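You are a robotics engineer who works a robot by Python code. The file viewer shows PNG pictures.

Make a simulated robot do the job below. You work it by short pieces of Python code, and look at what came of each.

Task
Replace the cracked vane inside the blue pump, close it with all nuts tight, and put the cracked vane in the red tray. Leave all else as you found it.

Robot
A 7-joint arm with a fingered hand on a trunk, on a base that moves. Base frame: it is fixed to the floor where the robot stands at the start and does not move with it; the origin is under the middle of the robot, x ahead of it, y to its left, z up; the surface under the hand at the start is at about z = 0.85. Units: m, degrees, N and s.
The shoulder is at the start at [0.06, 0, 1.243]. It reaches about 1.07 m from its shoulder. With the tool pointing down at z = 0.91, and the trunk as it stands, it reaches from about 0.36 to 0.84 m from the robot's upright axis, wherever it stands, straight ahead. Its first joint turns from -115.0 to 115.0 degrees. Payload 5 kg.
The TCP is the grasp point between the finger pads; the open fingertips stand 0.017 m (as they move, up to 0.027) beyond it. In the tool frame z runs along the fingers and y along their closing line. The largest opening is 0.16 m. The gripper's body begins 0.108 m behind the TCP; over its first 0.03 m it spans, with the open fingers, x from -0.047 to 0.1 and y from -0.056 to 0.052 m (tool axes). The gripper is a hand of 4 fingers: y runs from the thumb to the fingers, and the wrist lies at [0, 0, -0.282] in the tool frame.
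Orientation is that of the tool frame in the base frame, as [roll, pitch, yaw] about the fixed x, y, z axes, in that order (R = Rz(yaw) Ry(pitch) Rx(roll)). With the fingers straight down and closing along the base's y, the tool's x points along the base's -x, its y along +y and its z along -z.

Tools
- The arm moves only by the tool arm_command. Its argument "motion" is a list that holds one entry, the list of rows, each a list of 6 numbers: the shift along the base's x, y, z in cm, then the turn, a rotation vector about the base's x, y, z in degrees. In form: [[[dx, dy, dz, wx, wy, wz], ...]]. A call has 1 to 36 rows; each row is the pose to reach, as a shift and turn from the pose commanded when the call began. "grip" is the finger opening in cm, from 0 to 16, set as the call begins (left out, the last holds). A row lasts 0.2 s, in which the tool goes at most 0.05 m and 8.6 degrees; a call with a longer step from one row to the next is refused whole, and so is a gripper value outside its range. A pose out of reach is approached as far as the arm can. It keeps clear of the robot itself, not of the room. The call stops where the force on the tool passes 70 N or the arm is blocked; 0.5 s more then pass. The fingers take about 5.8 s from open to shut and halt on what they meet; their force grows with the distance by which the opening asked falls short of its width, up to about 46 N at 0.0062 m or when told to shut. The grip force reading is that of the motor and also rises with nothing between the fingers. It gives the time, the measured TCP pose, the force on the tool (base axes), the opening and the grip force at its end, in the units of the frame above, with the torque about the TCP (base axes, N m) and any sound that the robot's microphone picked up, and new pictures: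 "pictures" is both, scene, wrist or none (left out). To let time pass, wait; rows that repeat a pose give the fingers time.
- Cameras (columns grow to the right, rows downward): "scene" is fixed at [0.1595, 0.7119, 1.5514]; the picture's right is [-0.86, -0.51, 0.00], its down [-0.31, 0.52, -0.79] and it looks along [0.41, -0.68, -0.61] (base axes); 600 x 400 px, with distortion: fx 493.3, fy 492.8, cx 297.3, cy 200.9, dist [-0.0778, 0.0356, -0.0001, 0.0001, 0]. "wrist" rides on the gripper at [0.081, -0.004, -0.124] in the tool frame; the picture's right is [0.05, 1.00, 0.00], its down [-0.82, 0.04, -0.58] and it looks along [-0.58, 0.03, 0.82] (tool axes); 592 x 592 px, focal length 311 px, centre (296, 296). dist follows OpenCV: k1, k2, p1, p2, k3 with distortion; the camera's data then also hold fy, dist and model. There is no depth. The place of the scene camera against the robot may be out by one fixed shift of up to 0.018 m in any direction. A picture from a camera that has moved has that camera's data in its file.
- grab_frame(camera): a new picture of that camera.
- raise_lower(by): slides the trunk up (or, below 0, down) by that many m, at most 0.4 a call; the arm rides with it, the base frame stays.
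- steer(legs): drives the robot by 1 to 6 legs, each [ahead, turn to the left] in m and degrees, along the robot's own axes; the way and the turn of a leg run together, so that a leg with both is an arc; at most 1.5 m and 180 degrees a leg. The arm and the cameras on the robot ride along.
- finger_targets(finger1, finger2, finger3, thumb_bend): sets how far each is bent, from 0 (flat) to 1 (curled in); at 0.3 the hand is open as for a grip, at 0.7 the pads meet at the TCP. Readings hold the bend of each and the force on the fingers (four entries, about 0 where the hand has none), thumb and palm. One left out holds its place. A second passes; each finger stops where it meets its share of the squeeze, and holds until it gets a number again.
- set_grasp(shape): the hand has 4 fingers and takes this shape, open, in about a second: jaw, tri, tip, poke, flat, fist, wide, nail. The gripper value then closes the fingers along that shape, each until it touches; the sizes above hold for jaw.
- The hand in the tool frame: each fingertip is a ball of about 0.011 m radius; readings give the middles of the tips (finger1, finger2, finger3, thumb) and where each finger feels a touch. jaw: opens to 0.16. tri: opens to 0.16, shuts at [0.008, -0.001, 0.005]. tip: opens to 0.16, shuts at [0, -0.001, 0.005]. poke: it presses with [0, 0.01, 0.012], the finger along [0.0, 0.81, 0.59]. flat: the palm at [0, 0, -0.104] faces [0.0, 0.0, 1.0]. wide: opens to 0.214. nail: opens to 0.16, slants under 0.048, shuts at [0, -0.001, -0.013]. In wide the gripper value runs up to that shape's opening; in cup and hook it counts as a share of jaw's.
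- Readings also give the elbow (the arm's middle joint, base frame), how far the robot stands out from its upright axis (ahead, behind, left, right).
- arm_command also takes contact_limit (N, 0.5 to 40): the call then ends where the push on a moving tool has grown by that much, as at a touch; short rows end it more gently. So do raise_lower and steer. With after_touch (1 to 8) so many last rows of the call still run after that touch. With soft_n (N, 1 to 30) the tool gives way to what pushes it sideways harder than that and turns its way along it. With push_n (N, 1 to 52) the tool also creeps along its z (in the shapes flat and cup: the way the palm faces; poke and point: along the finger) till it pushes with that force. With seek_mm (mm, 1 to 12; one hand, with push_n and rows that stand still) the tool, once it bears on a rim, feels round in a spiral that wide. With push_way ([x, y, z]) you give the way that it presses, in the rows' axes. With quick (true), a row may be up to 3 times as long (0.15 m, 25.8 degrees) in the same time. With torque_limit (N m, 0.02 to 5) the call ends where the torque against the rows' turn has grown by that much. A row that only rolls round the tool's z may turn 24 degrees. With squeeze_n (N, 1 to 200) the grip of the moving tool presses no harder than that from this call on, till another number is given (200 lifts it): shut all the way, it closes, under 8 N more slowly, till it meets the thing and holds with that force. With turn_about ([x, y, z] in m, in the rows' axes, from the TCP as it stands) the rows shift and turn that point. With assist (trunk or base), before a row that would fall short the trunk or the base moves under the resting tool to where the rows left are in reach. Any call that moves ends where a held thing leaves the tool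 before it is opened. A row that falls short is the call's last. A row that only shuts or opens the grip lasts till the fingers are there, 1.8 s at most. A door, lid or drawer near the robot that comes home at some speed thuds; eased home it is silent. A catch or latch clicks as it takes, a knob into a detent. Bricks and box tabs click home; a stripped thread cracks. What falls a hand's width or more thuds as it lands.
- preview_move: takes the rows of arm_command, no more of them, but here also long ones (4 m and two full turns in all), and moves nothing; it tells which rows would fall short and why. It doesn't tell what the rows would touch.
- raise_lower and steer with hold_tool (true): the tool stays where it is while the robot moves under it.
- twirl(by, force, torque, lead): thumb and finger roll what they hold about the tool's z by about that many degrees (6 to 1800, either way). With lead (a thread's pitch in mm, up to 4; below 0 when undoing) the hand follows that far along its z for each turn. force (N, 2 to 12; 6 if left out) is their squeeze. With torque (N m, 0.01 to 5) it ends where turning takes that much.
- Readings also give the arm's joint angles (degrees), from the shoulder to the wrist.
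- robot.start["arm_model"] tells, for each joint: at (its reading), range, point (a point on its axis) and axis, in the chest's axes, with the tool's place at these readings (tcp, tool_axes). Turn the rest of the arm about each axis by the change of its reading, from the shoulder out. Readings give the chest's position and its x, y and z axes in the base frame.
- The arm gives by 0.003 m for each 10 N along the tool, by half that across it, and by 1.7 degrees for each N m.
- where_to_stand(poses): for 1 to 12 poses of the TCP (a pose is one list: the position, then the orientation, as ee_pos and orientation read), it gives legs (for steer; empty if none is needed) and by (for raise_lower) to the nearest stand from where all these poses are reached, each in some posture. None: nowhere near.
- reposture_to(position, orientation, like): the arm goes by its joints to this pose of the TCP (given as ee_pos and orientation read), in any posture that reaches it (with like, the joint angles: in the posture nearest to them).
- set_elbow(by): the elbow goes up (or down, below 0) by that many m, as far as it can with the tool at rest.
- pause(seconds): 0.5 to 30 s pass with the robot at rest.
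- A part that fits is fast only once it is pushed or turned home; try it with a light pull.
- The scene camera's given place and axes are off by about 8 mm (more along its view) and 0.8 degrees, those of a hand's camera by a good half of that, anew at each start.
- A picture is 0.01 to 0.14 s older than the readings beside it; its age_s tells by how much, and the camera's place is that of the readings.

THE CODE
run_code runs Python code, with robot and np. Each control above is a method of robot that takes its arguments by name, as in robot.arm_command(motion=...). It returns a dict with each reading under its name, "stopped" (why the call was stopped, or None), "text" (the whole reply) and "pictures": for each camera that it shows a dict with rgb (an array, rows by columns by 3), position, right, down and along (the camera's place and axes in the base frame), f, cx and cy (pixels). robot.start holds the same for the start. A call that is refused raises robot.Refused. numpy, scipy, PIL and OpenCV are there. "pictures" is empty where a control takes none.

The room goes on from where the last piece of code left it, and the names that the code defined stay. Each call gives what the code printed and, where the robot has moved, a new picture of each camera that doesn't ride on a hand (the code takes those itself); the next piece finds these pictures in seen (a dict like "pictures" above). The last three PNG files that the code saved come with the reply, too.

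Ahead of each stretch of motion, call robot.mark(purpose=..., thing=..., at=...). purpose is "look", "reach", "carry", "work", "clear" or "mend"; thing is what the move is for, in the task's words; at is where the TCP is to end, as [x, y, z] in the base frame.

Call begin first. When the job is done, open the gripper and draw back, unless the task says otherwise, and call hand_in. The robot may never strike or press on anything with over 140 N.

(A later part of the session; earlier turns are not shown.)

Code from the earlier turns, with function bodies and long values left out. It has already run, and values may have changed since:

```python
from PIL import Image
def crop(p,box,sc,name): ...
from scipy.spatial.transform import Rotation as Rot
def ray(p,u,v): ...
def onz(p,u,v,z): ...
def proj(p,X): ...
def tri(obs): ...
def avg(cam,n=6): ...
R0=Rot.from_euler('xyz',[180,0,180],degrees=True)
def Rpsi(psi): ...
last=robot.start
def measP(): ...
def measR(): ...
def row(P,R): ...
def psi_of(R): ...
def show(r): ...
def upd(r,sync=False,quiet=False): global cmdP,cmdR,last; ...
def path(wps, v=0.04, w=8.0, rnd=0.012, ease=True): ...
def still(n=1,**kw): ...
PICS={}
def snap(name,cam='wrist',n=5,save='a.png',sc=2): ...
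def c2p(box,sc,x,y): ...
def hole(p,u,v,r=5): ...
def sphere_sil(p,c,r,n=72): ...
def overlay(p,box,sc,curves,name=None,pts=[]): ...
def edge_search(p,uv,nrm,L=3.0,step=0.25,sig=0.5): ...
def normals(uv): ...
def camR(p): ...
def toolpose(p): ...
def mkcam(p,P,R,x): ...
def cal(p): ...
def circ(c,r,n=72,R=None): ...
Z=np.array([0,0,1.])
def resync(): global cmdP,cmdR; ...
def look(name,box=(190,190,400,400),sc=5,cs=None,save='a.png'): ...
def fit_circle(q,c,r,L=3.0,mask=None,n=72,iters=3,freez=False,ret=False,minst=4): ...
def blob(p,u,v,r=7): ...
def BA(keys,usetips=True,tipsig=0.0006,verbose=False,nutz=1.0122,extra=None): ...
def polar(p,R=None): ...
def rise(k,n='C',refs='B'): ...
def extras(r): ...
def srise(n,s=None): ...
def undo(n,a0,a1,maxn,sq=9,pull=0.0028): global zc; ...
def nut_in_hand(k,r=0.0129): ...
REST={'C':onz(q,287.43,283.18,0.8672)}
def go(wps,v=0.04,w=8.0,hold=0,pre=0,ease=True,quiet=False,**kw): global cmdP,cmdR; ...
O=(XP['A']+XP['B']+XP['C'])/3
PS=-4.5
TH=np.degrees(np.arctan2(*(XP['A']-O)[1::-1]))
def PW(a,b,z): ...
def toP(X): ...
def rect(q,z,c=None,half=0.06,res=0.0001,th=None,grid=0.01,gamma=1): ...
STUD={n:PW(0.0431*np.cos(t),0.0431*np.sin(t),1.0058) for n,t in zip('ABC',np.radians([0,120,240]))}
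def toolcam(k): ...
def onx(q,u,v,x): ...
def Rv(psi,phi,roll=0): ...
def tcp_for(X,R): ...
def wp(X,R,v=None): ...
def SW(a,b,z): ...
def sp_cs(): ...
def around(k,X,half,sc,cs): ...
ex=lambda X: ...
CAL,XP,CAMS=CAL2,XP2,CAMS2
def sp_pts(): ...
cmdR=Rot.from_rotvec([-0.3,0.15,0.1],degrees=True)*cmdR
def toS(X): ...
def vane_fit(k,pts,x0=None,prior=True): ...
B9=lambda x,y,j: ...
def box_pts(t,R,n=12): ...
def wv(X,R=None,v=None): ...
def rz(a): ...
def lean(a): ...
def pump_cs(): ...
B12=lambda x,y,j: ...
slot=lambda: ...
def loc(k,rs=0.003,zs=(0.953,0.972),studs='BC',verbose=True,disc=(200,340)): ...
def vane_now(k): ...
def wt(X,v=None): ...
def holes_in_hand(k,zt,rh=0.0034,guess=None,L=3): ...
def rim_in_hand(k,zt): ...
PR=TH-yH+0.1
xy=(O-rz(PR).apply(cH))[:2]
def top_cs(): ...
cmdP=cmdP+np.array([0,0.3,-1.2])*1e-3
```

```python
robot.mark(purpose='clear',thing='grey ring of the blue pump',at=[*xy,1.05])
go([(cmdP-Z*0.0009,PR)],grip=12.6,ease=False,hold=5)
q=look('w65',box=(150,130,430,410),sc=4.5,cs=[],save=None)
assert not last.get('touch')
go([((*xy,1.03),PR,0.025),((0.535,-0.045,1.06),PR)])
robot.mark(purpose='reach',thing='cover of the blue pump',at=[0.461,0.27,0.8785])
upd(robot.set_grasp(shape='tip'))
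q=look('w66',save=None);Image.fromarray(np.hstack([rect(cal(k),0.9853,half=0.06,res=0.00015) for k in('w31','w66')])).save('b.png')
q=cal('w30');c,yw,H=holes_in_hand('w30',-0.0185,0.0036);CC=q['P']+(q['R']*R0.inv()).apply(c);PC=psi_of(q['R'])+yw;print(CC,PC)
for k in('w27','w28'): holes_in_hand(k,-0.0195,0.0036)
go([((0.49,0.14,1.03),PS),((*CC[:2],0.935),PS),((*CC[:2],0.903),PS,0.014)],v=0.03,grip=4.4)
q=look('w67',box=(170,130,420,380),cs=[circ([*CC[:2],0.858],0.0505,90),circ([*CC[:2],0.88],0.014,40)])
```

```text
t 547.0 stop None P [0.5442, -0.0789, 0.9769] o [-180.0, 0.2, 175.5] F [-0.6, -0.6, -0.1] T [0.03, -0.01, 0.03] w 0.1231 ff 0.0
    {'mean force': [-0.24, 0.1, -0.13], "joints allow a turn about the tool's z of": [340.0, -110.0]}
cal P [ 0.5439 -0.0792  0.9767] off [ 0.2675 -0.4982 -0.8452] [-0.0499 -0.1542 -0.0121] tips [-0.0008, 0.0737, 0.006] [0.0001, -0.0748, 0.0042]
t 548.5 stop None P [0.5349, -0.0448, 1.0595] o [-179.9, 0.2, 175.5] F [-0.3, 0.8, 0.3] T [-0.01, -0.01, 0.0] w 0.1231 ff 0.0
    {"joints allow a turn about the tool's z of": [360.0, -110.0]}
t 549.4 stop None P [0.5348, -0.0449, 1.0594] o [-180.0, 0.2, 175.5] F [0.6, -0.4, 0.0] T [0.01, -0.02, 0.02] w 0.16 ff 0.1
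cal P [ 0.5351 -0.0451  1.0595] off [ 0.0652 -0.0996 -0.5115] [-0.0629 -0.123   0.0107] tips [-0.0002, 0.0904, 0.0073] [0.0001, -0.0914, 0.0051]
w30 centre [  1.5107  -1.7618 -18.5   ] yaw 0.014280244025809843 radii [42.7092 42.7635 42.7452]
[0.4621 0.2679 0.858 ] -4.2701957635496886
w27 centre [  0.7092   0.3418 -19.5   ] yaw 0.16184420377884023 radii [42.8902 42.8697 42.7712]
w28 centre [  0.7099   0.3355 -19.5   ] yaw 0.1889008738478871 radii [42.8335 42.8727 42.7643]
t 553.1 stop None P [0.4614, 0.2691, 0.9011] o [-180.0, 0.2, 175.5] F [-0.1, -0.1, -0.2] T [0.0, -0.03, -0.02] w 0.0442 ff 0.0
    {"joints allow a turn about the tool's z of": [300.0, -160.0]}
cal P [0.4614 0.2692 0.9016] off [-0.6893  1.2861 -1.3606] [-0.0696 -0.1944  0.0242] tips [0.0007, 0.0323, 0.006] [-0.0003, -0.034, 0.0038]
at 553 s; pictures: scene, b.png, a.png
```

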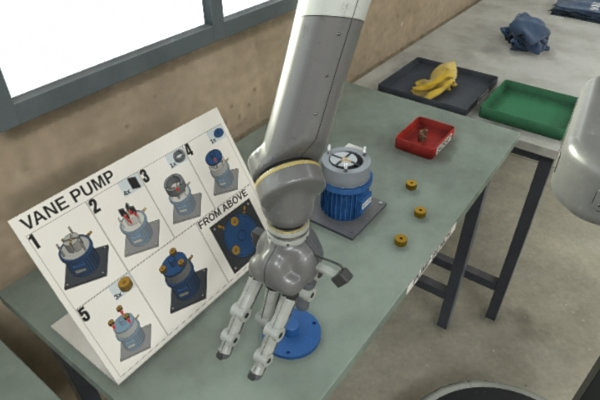

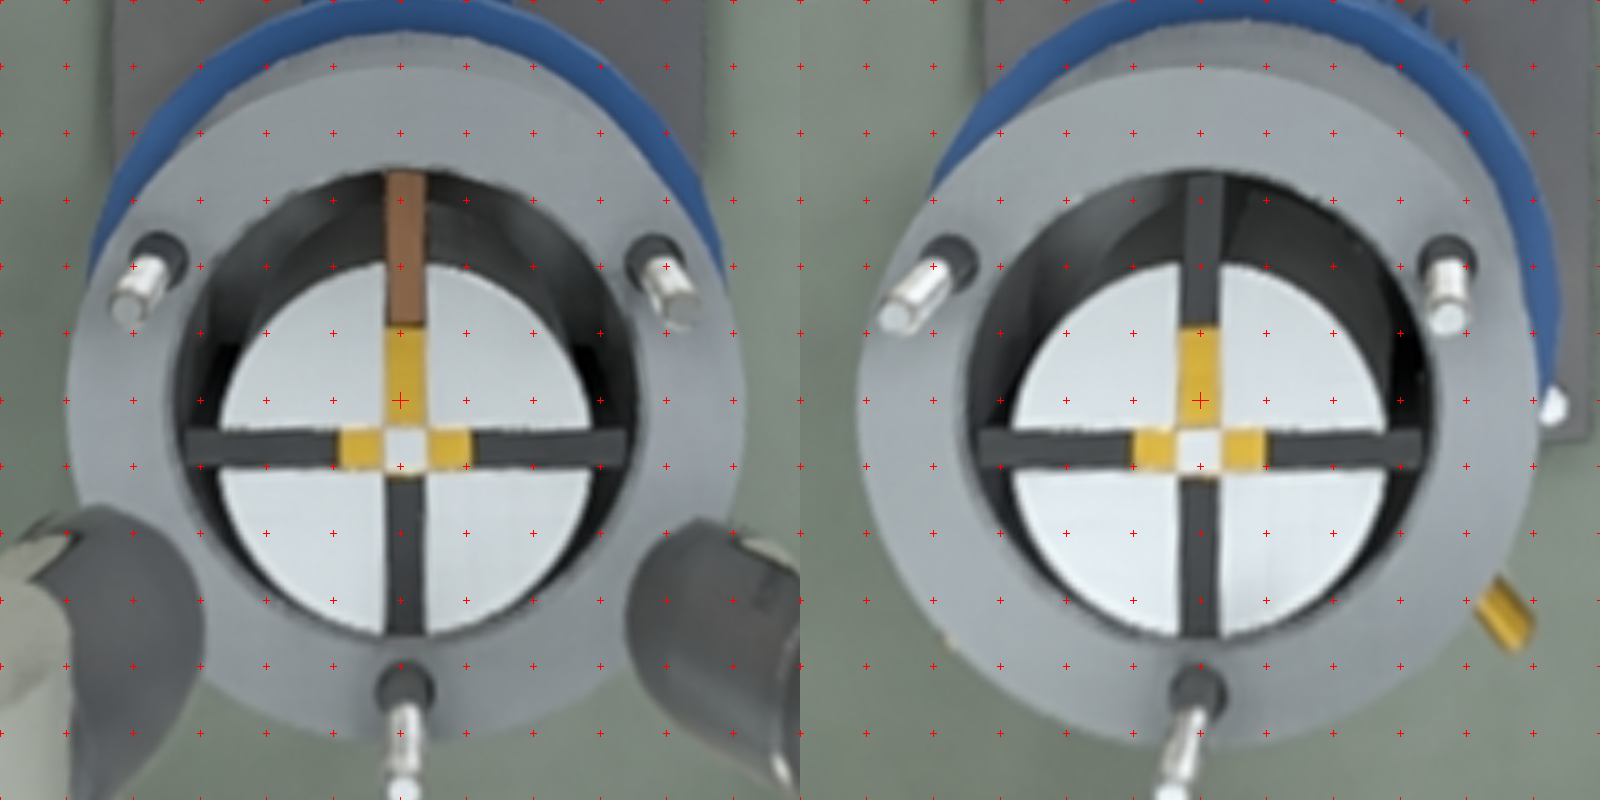

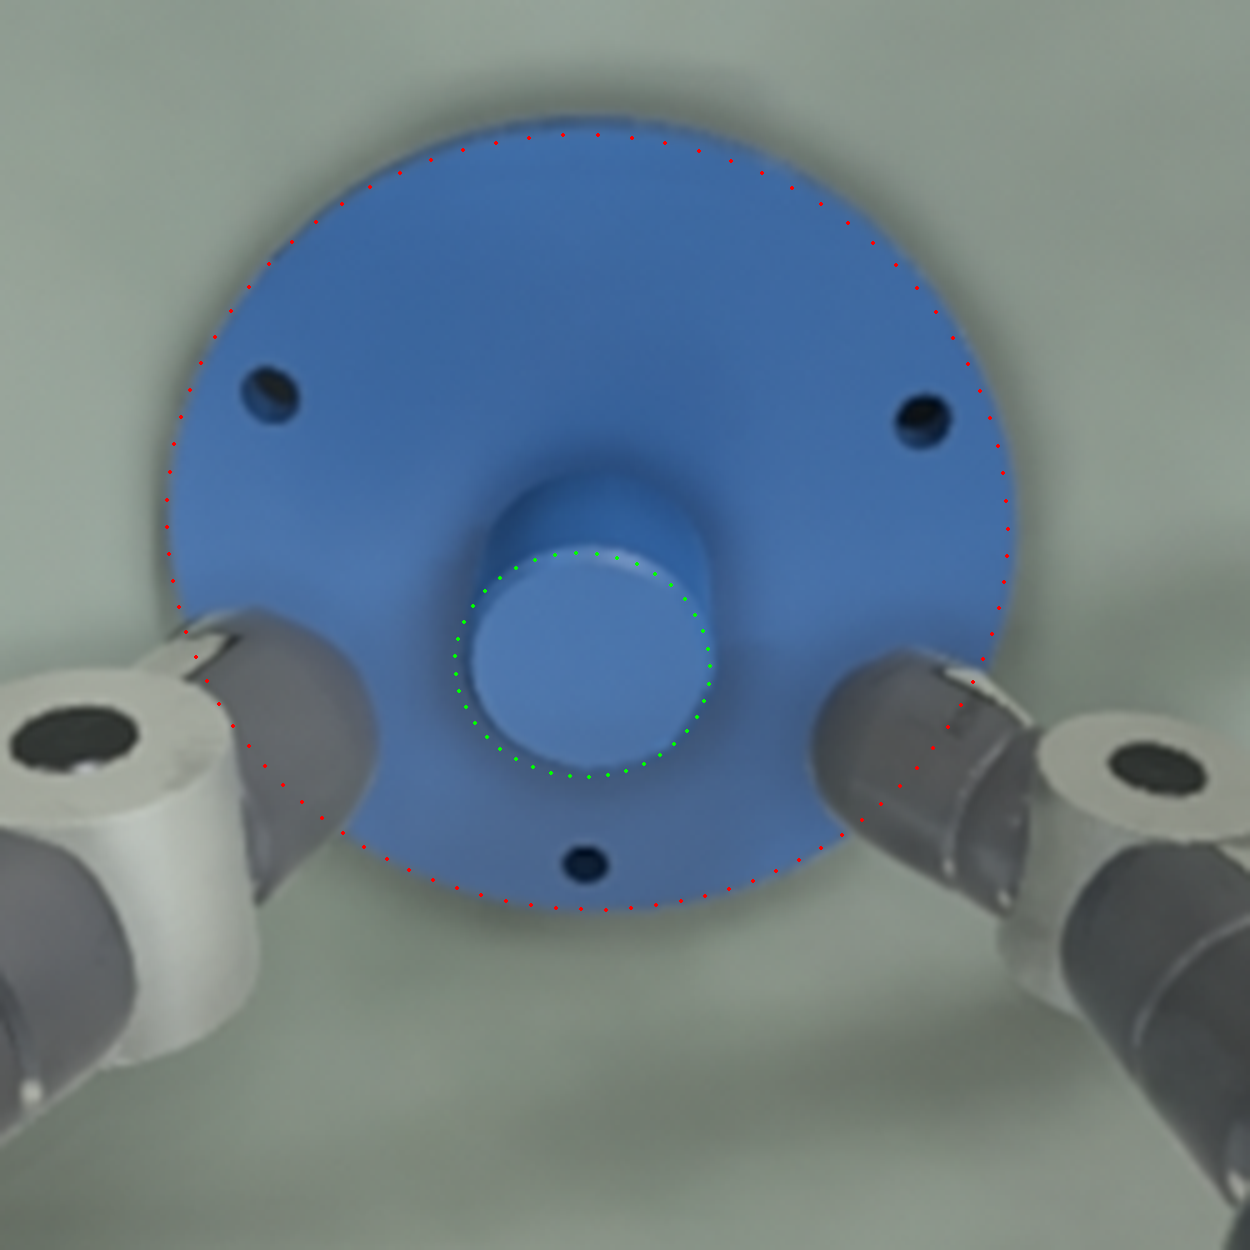

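```python
cmdP=cmdP+np.array([-0.3,0.5,-0.8])*1e-3;cmdR=Rot.from_rotvec([-0.05,-0.15,0],degrees=True)*cmdR
go([((0.4617,0.2686,0.8792),PS,0.008)])
still(1,grip=0,squeeze_n=18);print(last['fingertips'])
q=look('w68',box=(170,130,420,380),cs=[],save='b.png');zt=0.858-q['P'][2]
cH,yH,H=holes_in_hand('w68',zt,0.0036)
robot.mark(purpose='carry',thing='cover of the blue pump',at=[*O[:2],1.014])
PR=TH-yH;xy=(O-rz(PR).apply(cH))[:2];print(PR,xy,zt)
if last['finger_force']>12 and abs(yH)<8 and np.hypot(*cH[:2])<0.008:
    go([((0.462,0.266,0.92),PS,0.02),((0.48,0.16,1.04),PS),((0.535,-0.05,1.066),PR),((*xy,1.052),PR,0.02),((*xy,1.040),PR,0.007)],v=0.035)
def rim_cs(): return [circ(PW(0,0,0.9858),0.0505,120),circ(PW(0,0,0.9497),0.0505,120)]
q=look('w69',box=(170,130,420,380),cs=rim_cs());cH,yH,H=holes_in_hand('w69',zt,0.0036)
```

```text
t 554.3 stop None P [0.4621, 0.2681, 0.8798] o [-180.0, 0.2, 175.5] F [0.5, 1.0, 0.1] T [-0.02, 0.02, 0.03] w 0.0442 ff 0.1
    {"joints allow a turn about the tool's z of": [300.0, -160.0]}
t 556.0 stop None P [0.4619, 0.2689, 0.8781] o [-180.0, 0.2, 175.5] F [0.4, 0.6, -0.2] T [0.01, 0.04, 0.0] w 0.024 ff 17.8
    {'mean force': [0.02, 0.21, 0.06], 'touch': [None, [0.0015, 0.0129, 0.006], None, [0.0005, -0.0166, 0.0033]], "joints allow a turn about the tool's z of": [300.0, -160.0]}
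[[0.0306, 0.1078, -0.0027], [-0.0004, 0.0198, 0.0059], [-0.0297, 0.1116, -0.0047], [-0.0004, -0.025, 0.0028]]
cal P [0.4626 0.2689 0.8779] off [ 0.9212  0.3273 -1.2909] [-0.0363 -0.0824  0.0005] tips [-0.0004, 0.0198, 0.0059] [-0.0004, -0.025, 0.0028]
w68 centre [ -0.7454  -1.2164 -19.9091] yaw 0.4034153013041819 radii [42.4888 42.5772 42.6498]
-4.976627068117729 [ 0.5447 -0.0772] -0.01990914340424632
t 559.9 stop None P [0.5458, -0.0767, 1.0398] o [179.9, 0.1, 175.1] F [-1.0, -0.7, -2.7] T [0.01, 0.02, -0.01] w 0.0236 ff 18.0
    {'touch': [None, [0.0006, 0.0129, 0.0066], None, [-0.0009, -0.0152, 0.004]], "joints allow a turn about the tool's z of": [350.0, -110.0]}
cal P [ 0.5461 -0.0763  1.0404] off [1.452  0.9023 0.3583] [ 0.1073 -0.0862  0.0141] tips [-0.0004, 0.0198, 0.0059] [-0.0004, -0.025, 0.0028]
w69 centre [ -0.8747  -1.3111 -19.9091] yaw 0.7358403998236449 radii [42.5058 42.6459 42.5183]
at 560 s; pictures: scene, b.png, a.png
```

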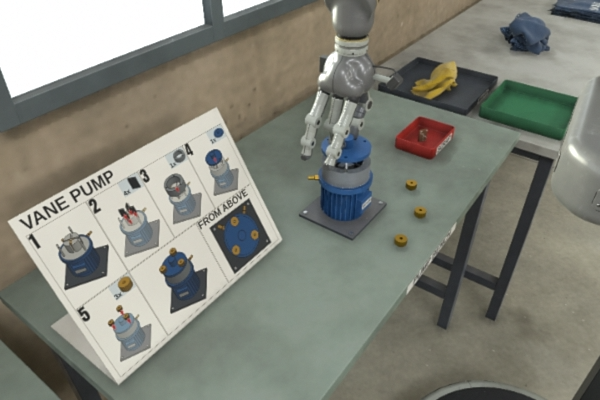

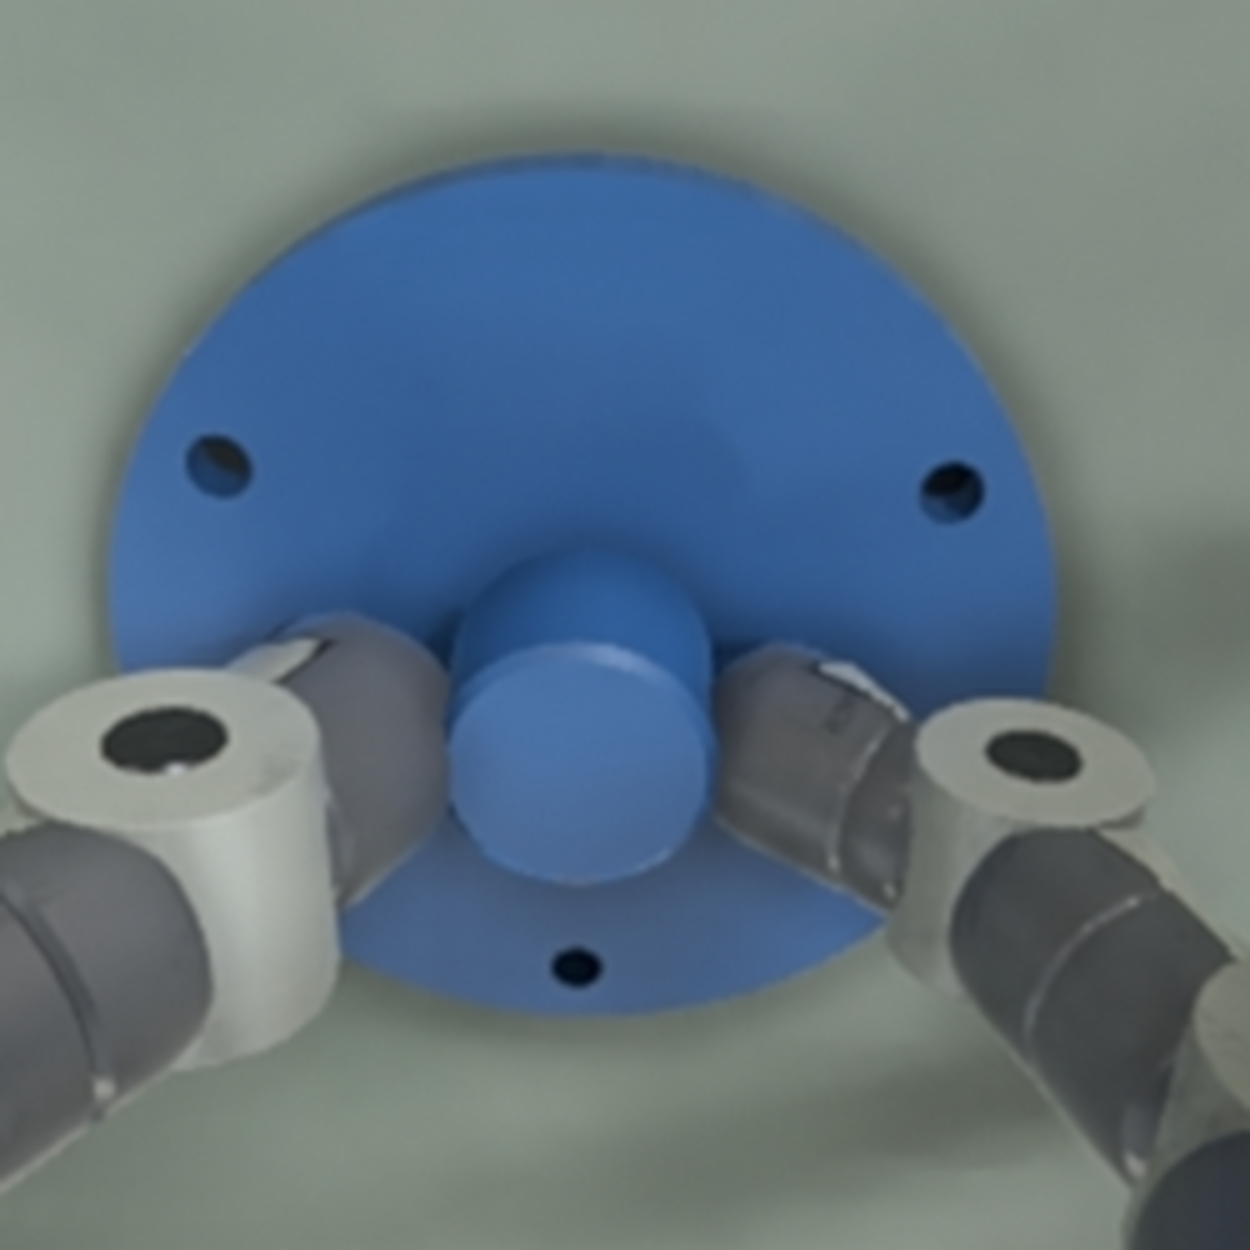

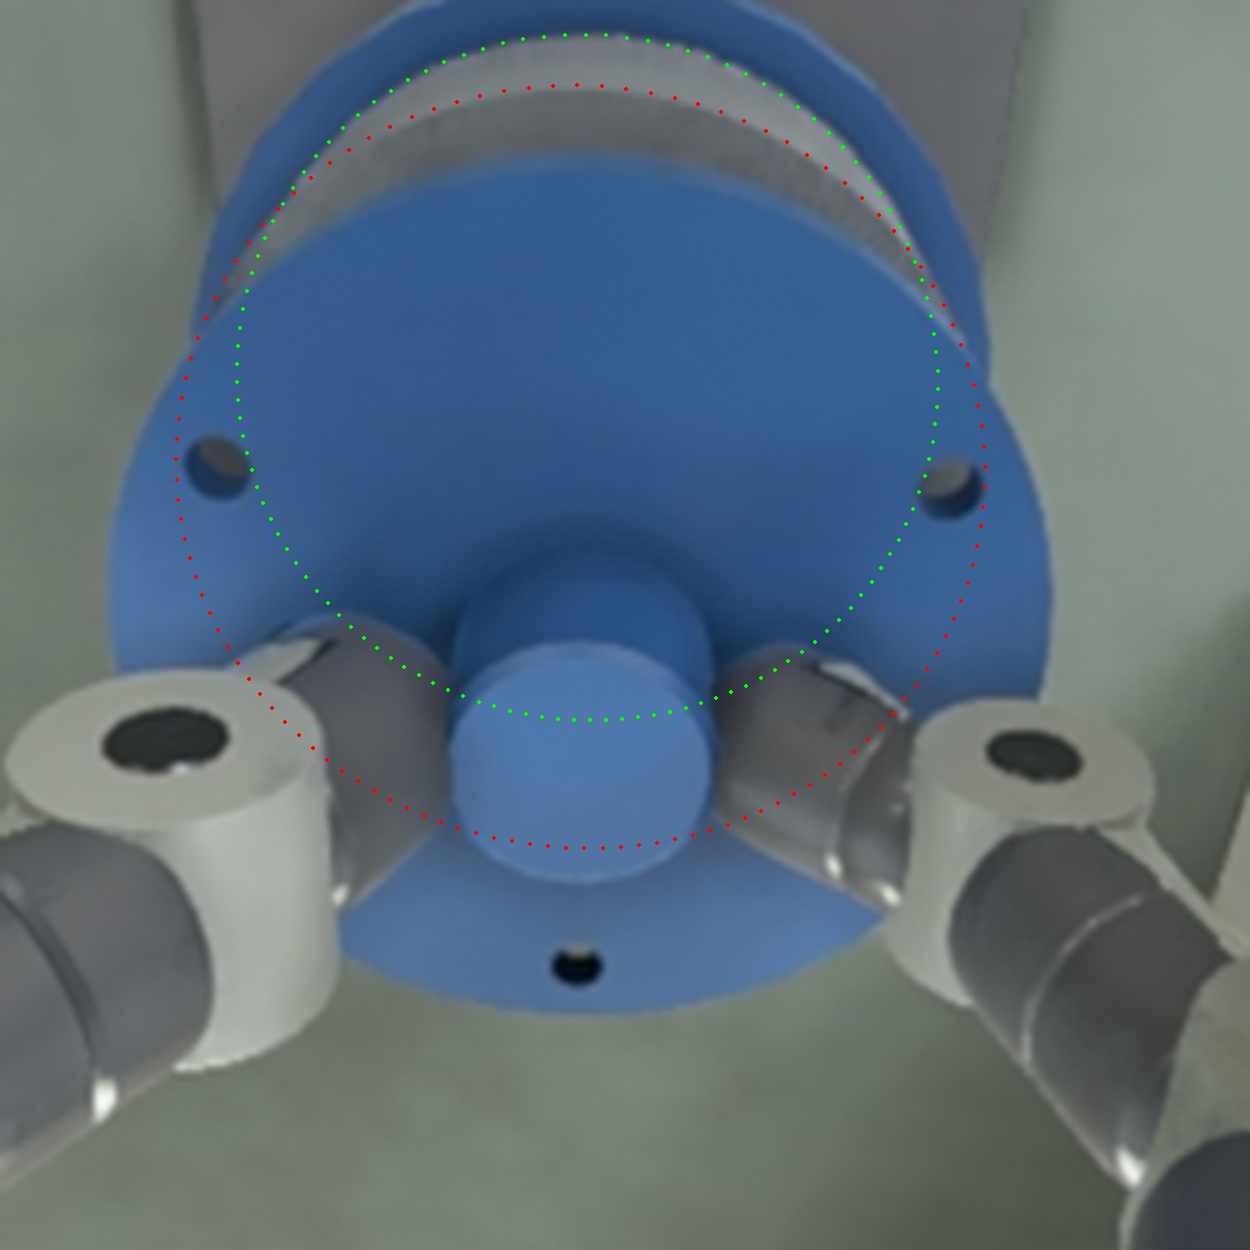

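```python
zt=-0.0209;cH,yH,H=holes_in_hand('w69',zt,0.0036);PR=TH-yH;xy=(O-rz(PR).apply(cH))[:2];print(PR,xy)
cmdP=cmdP+np.array([0.8,0.6,0])*1e-3
r=go([((*xy,1.037),PR,0.002),((*xy,1.030),PR,0.0018),((*xy,1.020),PR,0.0035),((*xy,1.010),PR,0.002)],contact_limit=5)
q=look('w70',box=(170,130,420,380),cs=rim_cs());c,yH2,H=holes_in_hand('w70',zt,0.0036);print(toP(q['P']+(q['R']*R0.inv()).apply(cH)))
```

```text
w69 centre [ -0.331   -1.3252 -20.9   ] yaw 0.735842243075726 radii [42.7884 42.9298 42.8013]
-5.309054009889272 [ 0.5443 -0.0771]
t 563.2 stop stopped in row 14: the force on the tool changed by as much as was asked; the commanded pose now lies on the row's line, as far along as the tool got P [0.5437, -0.0773, 1.0153] o [179.9, 0.2, 174.5] F [-0.4, 0.6, -1.2] T [0.03, 0.02, -0.01] w 0.0237 ff 18.0
    {'touch': [None, [0.0003, 0.013, 0.0061], None, [0.0002, -0.015, 0.0033]], "joints allow a turn about the tool's z of": [350.0, -110.0], 'stopped in row 14': "the force on the tool changed by as much as was asked; the commanded pose now lies on the row's line, as far along as the tool got"}
cal P [ 0.5443 -0.0775  1.0149] off [ 0.0326 -0.4131 -0.3801] [ 0.0763 -0.1775 -0.134 ] tips [-0.0004, 0.0198, 0.0059] [-0.0004, -0.025, 0.0028]
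w70 centre [ -5.0185   6.8376 -20.9   ] yaw -9.050127558072816 radii [41.7634 34.5113 32.6211]
[ 0.0001 -0.0004  0.994 ]
at 563 s; pictures: scene, a.png
```

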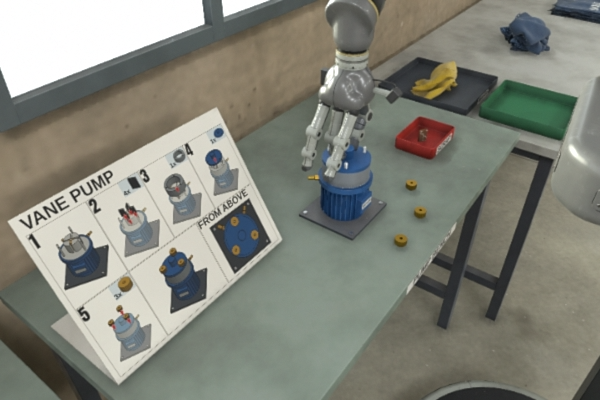

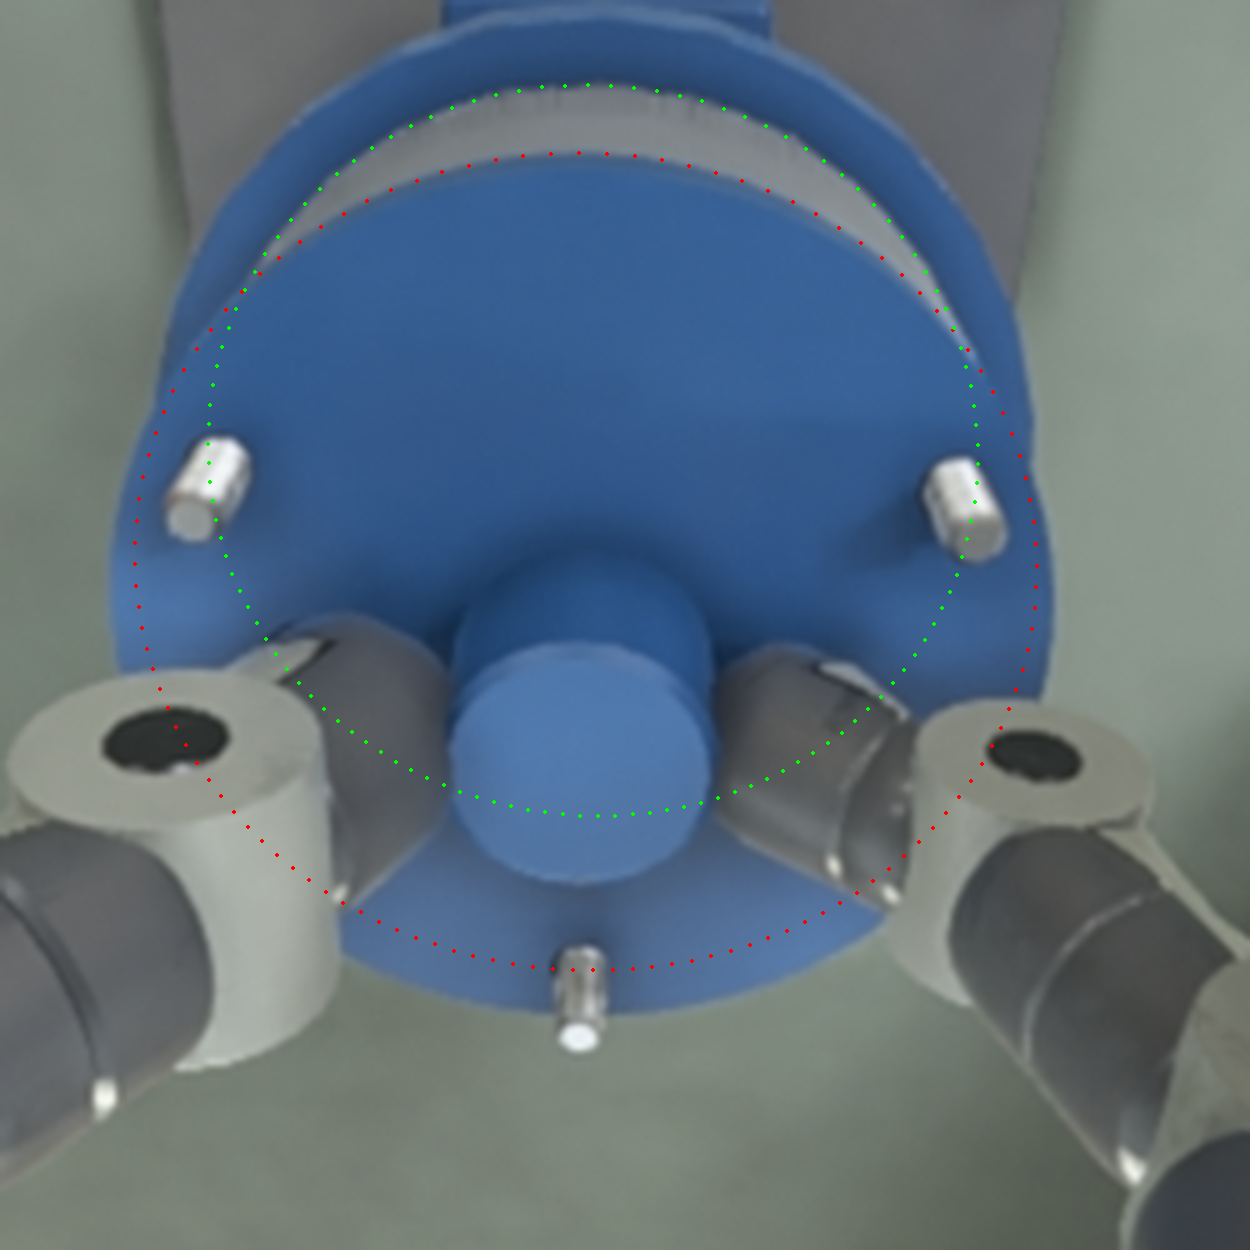

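```python
robot.mark(purpose='clear',thing='cover of the blue pump',at=[*xy,1.05])
go([(cmdP-Z*0.0006,PR)],grip=4.4,ease=False,hold=4)
look('w71',save=None)
x,y=REST['B'][:2];a=-20
robot.mark(purpose='reach',thing='near left nut of the blue pump',at=[x,y,0.8685])
go([((*xy,1.045),PR,0.02),((0.51,-0.07,1.058),-8),((0.41,-0.045,1.04),-16),((x,y,0.99),a),((x,y,0.91),a),((x,y,0.892),a,0.014)])
def find_nut(k,n):
    q=cal(k);h=hole(q,*hole(q,*proj(q,[*REST[n][:2],0.8675])[0],11),8);c=onz(q,*h,0.8675);print('nut',c,'rel',(c-q['P'])*1e3);return c
q=look('w72',cs=[circ([x,y,0.8675],0.013,40)]);c=find_nut('w72','B')
```

```text
t 565.3 stop None P [0.5437, -0.0774, 1.012] o [179.9, 0.2, 174.5] F [0.2, -0.3, -0.8] T [-0.01, 0.02, 0.0] w 0.0452 ff 0.1
    {'mean force': [-0.17, -0.06, -0.03], "joints allow a turn about the tool's z of": [350.0, -110.0]}
cal P [ 0.5447 -0.0769  1.0121] off [ 0.3907  0.1489 -2.5579] [ 0.0896 -0.1387 -0.1376] tips [0.0003, 0.0333, 0.006] [0.0, -0.0351, 0.0031]
t 568.0 stop None P [0.3895, -0.0402, 0.8921] o [-180.0, 0.1, 159.9] F [0.6, 0.7, 0.4] T [-0.08, 0.02, 0.0] w 0.0447 ff 0.1
    {"joints allow a turn about the tool's z of": [330.0, -230.0]}
cal P [ 0.3904 -0.04    0.8919] off [-0.6291  0.4291 -0.0974] [-0.0617 -0.1324 -0.077 ] tips [0.0003, 0.0333, 0.006] [0.0, -0.0351, 0.0031]
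nut [ 0.3912 -0.0395  0.8675] rel [  0.7471   0.5048 -24.4026]
at 568 s; pictures: scene, a.png
```

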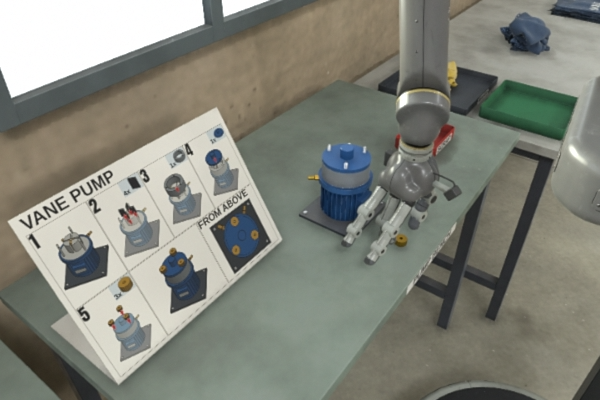

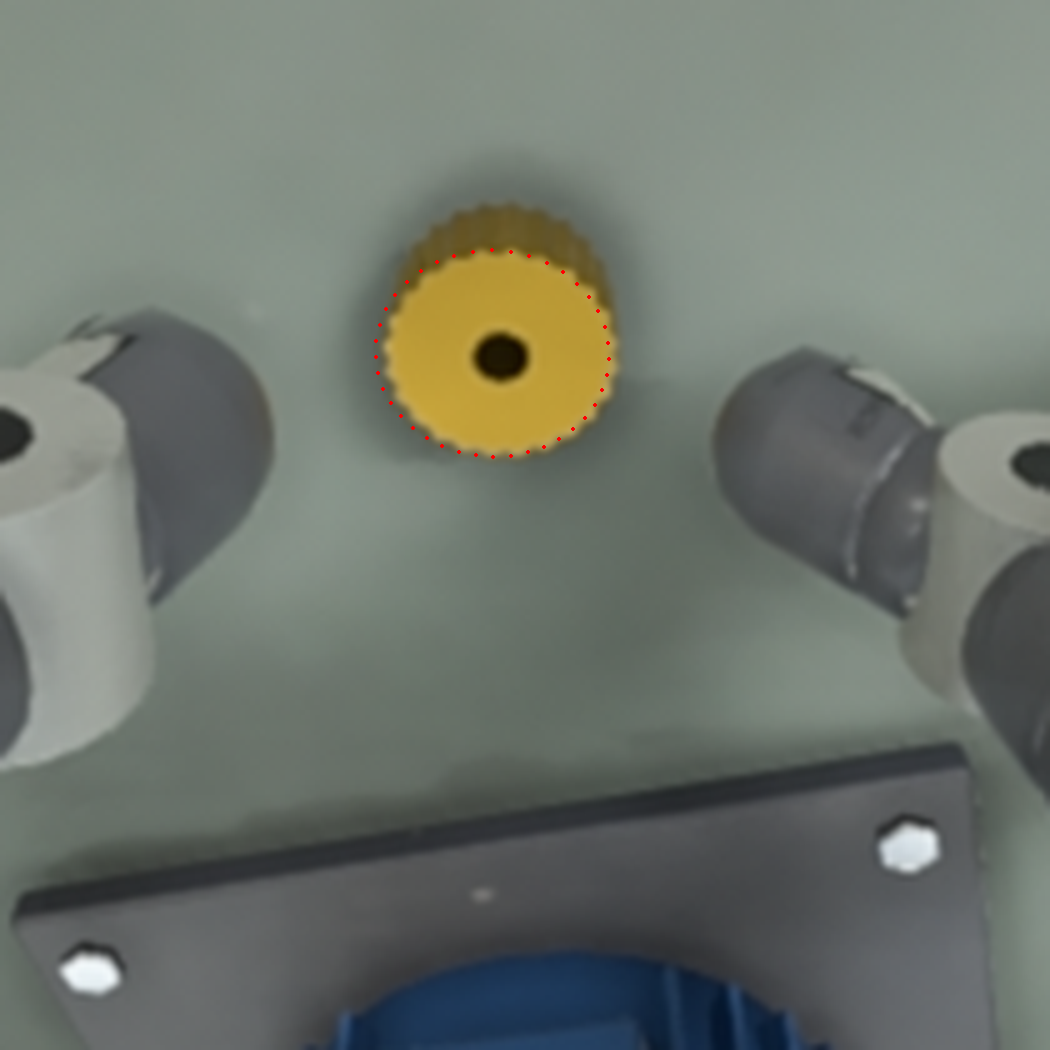

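```python
def nut_xy(k,zt):
    q=mkcam(PICS[k],np.zeros(3),R0,CAL);h=hole(q,*hole(q,288,283,13),8);c=onz(q,*h,zt);print(k,'hole',np.round(h,1),'in hand',c*1e3);return c
def pick_and_bring(n,c,a,a2,tag,via):
    global zt,cH,xy
    go([((*c[:2],0.8695),a,0.008)])
    still(1,grip=0,squeeze_n=10)
    q=look(tag+'a',save='b.png',cs=[]);zt=0.8675-q['P'][2];cH=nut_xy(tag+'a',zt)
    assert last['finger_force']>7 and 0.017<last['gripper_width']<0.027
    xy=(XP[n]-rz(a2).apply(cH))[:2]
    robot.mark(purpose='carry',thing=NAME[n],at=[*xy,1.017])
    go([((*c[:2],0.91),a,0.02)]+via+[((*xy,1.048),a2,0.025),((*xy,1.032),a2,0.007)])
    q=look(tag+'b',box=(150,170,430,420),sc=4.5,cs=[np.array(list(STUD.values())),circ(PW(0,0,0.9858),0.0505,120)]);cH=nut_xy(tag+'b',zt)
NAME=dict(A='far nut of the blue pump',B='near left nut of the blue pump',C='near right nut of the blue pump')
pick_and_bring('B',(c+REST['B'])/2,-20,-22,'nB',[((0.405,-0.04,1.04),-20),((0.50,-0.04,1.058),-22)])
```

```text
t 569.2 stop None P [0.3913, -0.0416, 0.8675] o [-180.0, 0.1, 159.9] F [-0.5, 0.2, 2.6] T [0.05, 0.0, -0.01] w 0.0454 ff 0.0
    {'touch': [None, [0.0012, 0.0304, 0.018], None, [0.0027, -0.0389, 0.0179]], "joints allow a turn about the tool's z of": [330.0, -230.0]}
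t 571.3 stop None P [0.3914, -0.0418, 0.8675] o [-179.7, 0.1, 159.9] F [0.8, -0.9, 0.8] T [-0.06, 0.02, -0.01] w 0.0231 ff 10.5
    {'mean force': [-0.2, -0.54, 2.29], 'touch': [None, [-0.0002, 0.0115, 0.0061], None, [0.0008, -0.0167, 0.007]], "joints allow a turn about the tool's z of": [330.0, -230.0]}
cal P [ 0.3912 -0.0413  0.8683] off [ 0.0807 -1.314  -1.225 ] [-0.3057 -0.0148 -0.0951] tips [0.0006, 0.019, 0.0059] [0.0005, -0.0241, 0.004]
nBa hole [285.  282.9] in hand [ 0.0151 -1.22   -0.775 ]
t 574.4 stop None P [0.5267, -0.0407, 1.0309] o [179.7, -0.2, 158.2] F [0.1, -0.2, -0.8] T [0.01, 0.0, -0.01] w 0.023 ff 10.0
    {'touch': [None, [0.0003, 0.0106, 0.006], None, [0.0001, -0.0141, 0.0042]], "joints allow a turn about the tool's z of": [330.0, -130.0]}
cal P [ 0.526  -0.0396  1.0311] off [ 0.0044 -1.012  -0.8601] [ 0.3686 -0.0356  0.1944] tips [0.0006, 0.019, 0.0059] [-0.0001, -0.0245, 0.0034]
nBb hole [285.4 282.9] in hand [ 0.0056 -1.0199 -0.775 ]
at 574 s; pictures: scene, b.png, a.png
```

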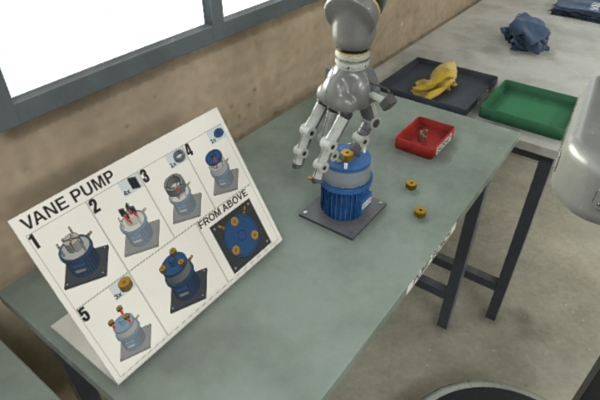

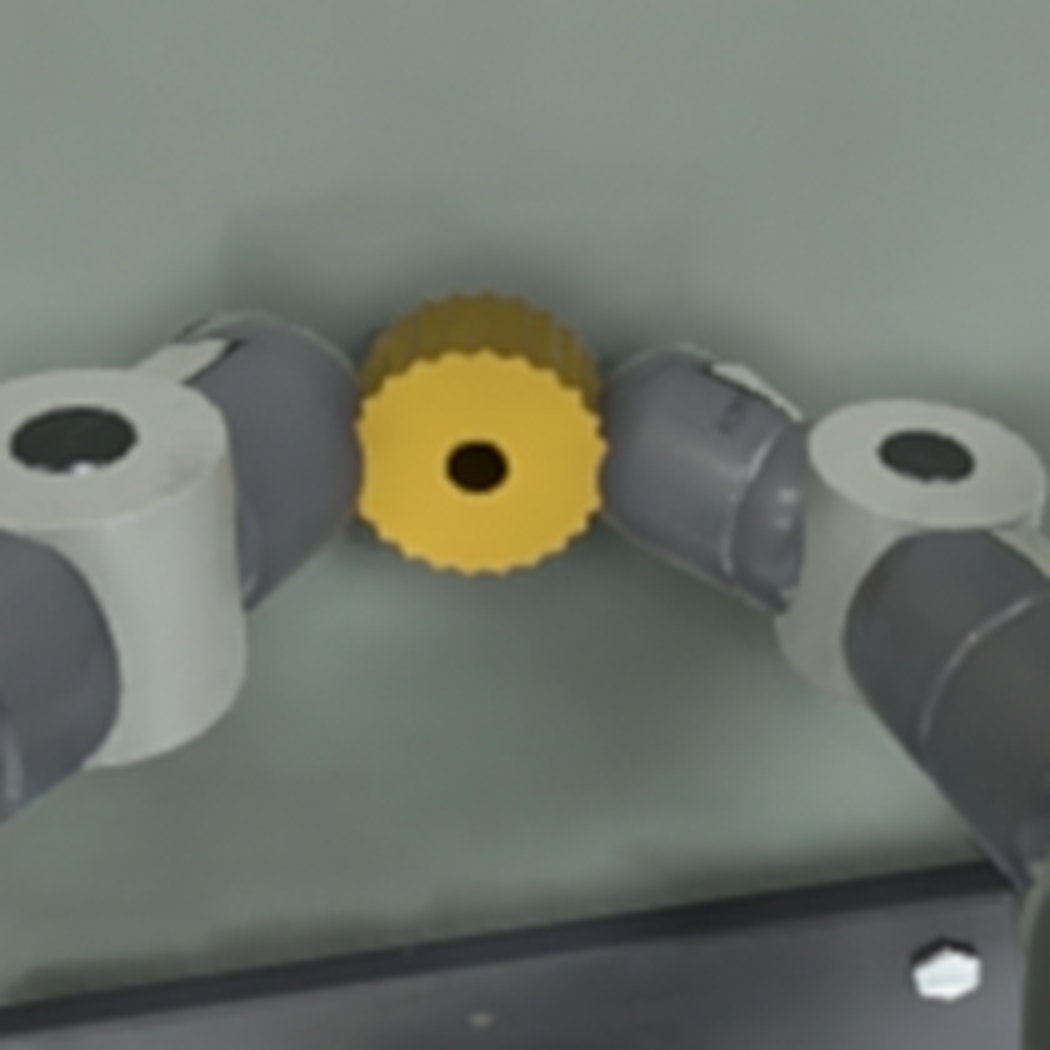

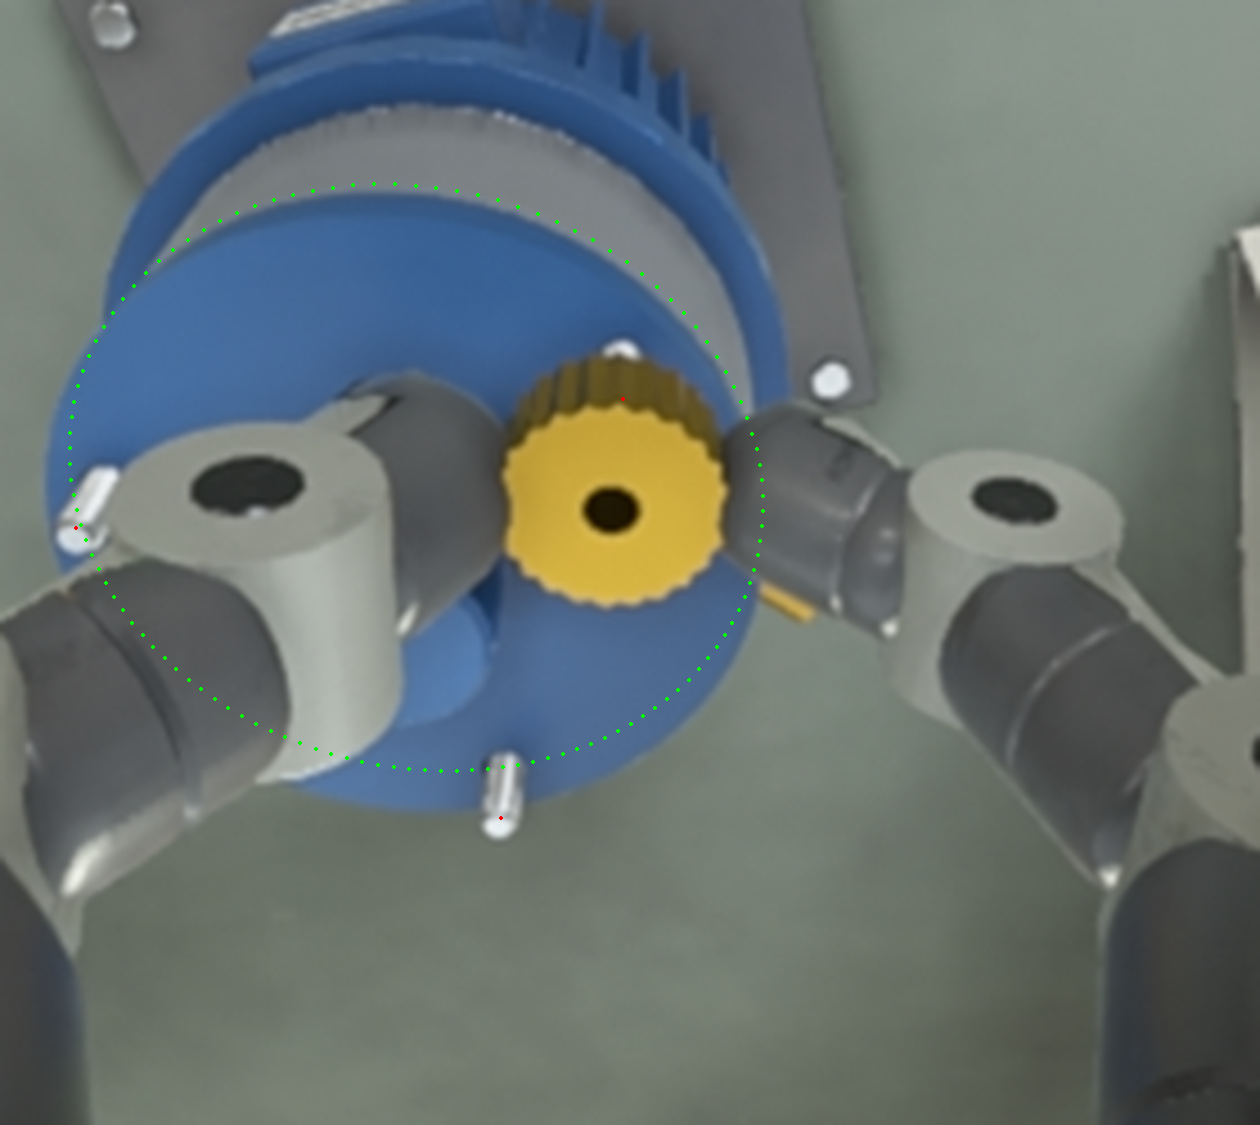

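```python
cmdP=cmdP+np.array([-0.5,-0.4,-0.8])*1e-3;cmdR=Rot.from_rotvec([0.2,0,0],degrees=True)*cmdR
xy=(XP['B']-rz(-22).apply(cH))[:2]
r=go([((*xy,1.027),-22,0.002),((*xy,1.0135),-22,0.0018)],contact_limit=3.5)
def pcs(): return [np.array(list(STUD.values())),circ(PW(0,0,0.9858),0.0505,120)]
q=look('nBc',box=(150,170,430,420),sc=4.5,cs=pcs()+[circ(XP['B']+Z*0.0043,0.013,40)]);nut_xy('nBc',zt);
```

```text
t 577.2 stop stopped in row 11: the force on the tool changed by as much as was asked; the commanded pose now lies on the row's line, as far along as the tool got P [0.5253, -0.0388, 1.0155] o [-179.9, 0.0, 158.1] F [-0.3, -0.2, 1.4] T [0.02, 0.03, 0.01] w 0.0231 ff 9.4
    {'touch': [None, [0.0001, 0.0105, 0.0063], None, [0.0006, -0.0139, 0.0025]], "joints allow a turn about the tool's z of": [320.0, -130.0], 'stopped in row 11': "the force on the tool changed by as much as was asked; the commanded pose now lies on the row's line, as far along as the tool got"}
cal P [ 0.5258 -0.038   1.0153] off [-0.1932  0.8131 -0.2152] [-0.154   0.0088  0.1223] tips [0.0006, 0.019, 0.0059] [-0.0001, -0.0245, 0.0034]
nBc hole [285.3 283.3] in hand [ 0.2582 -1.0563 -0.775 ]
at 577 s; pictures: scene, a.png
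```

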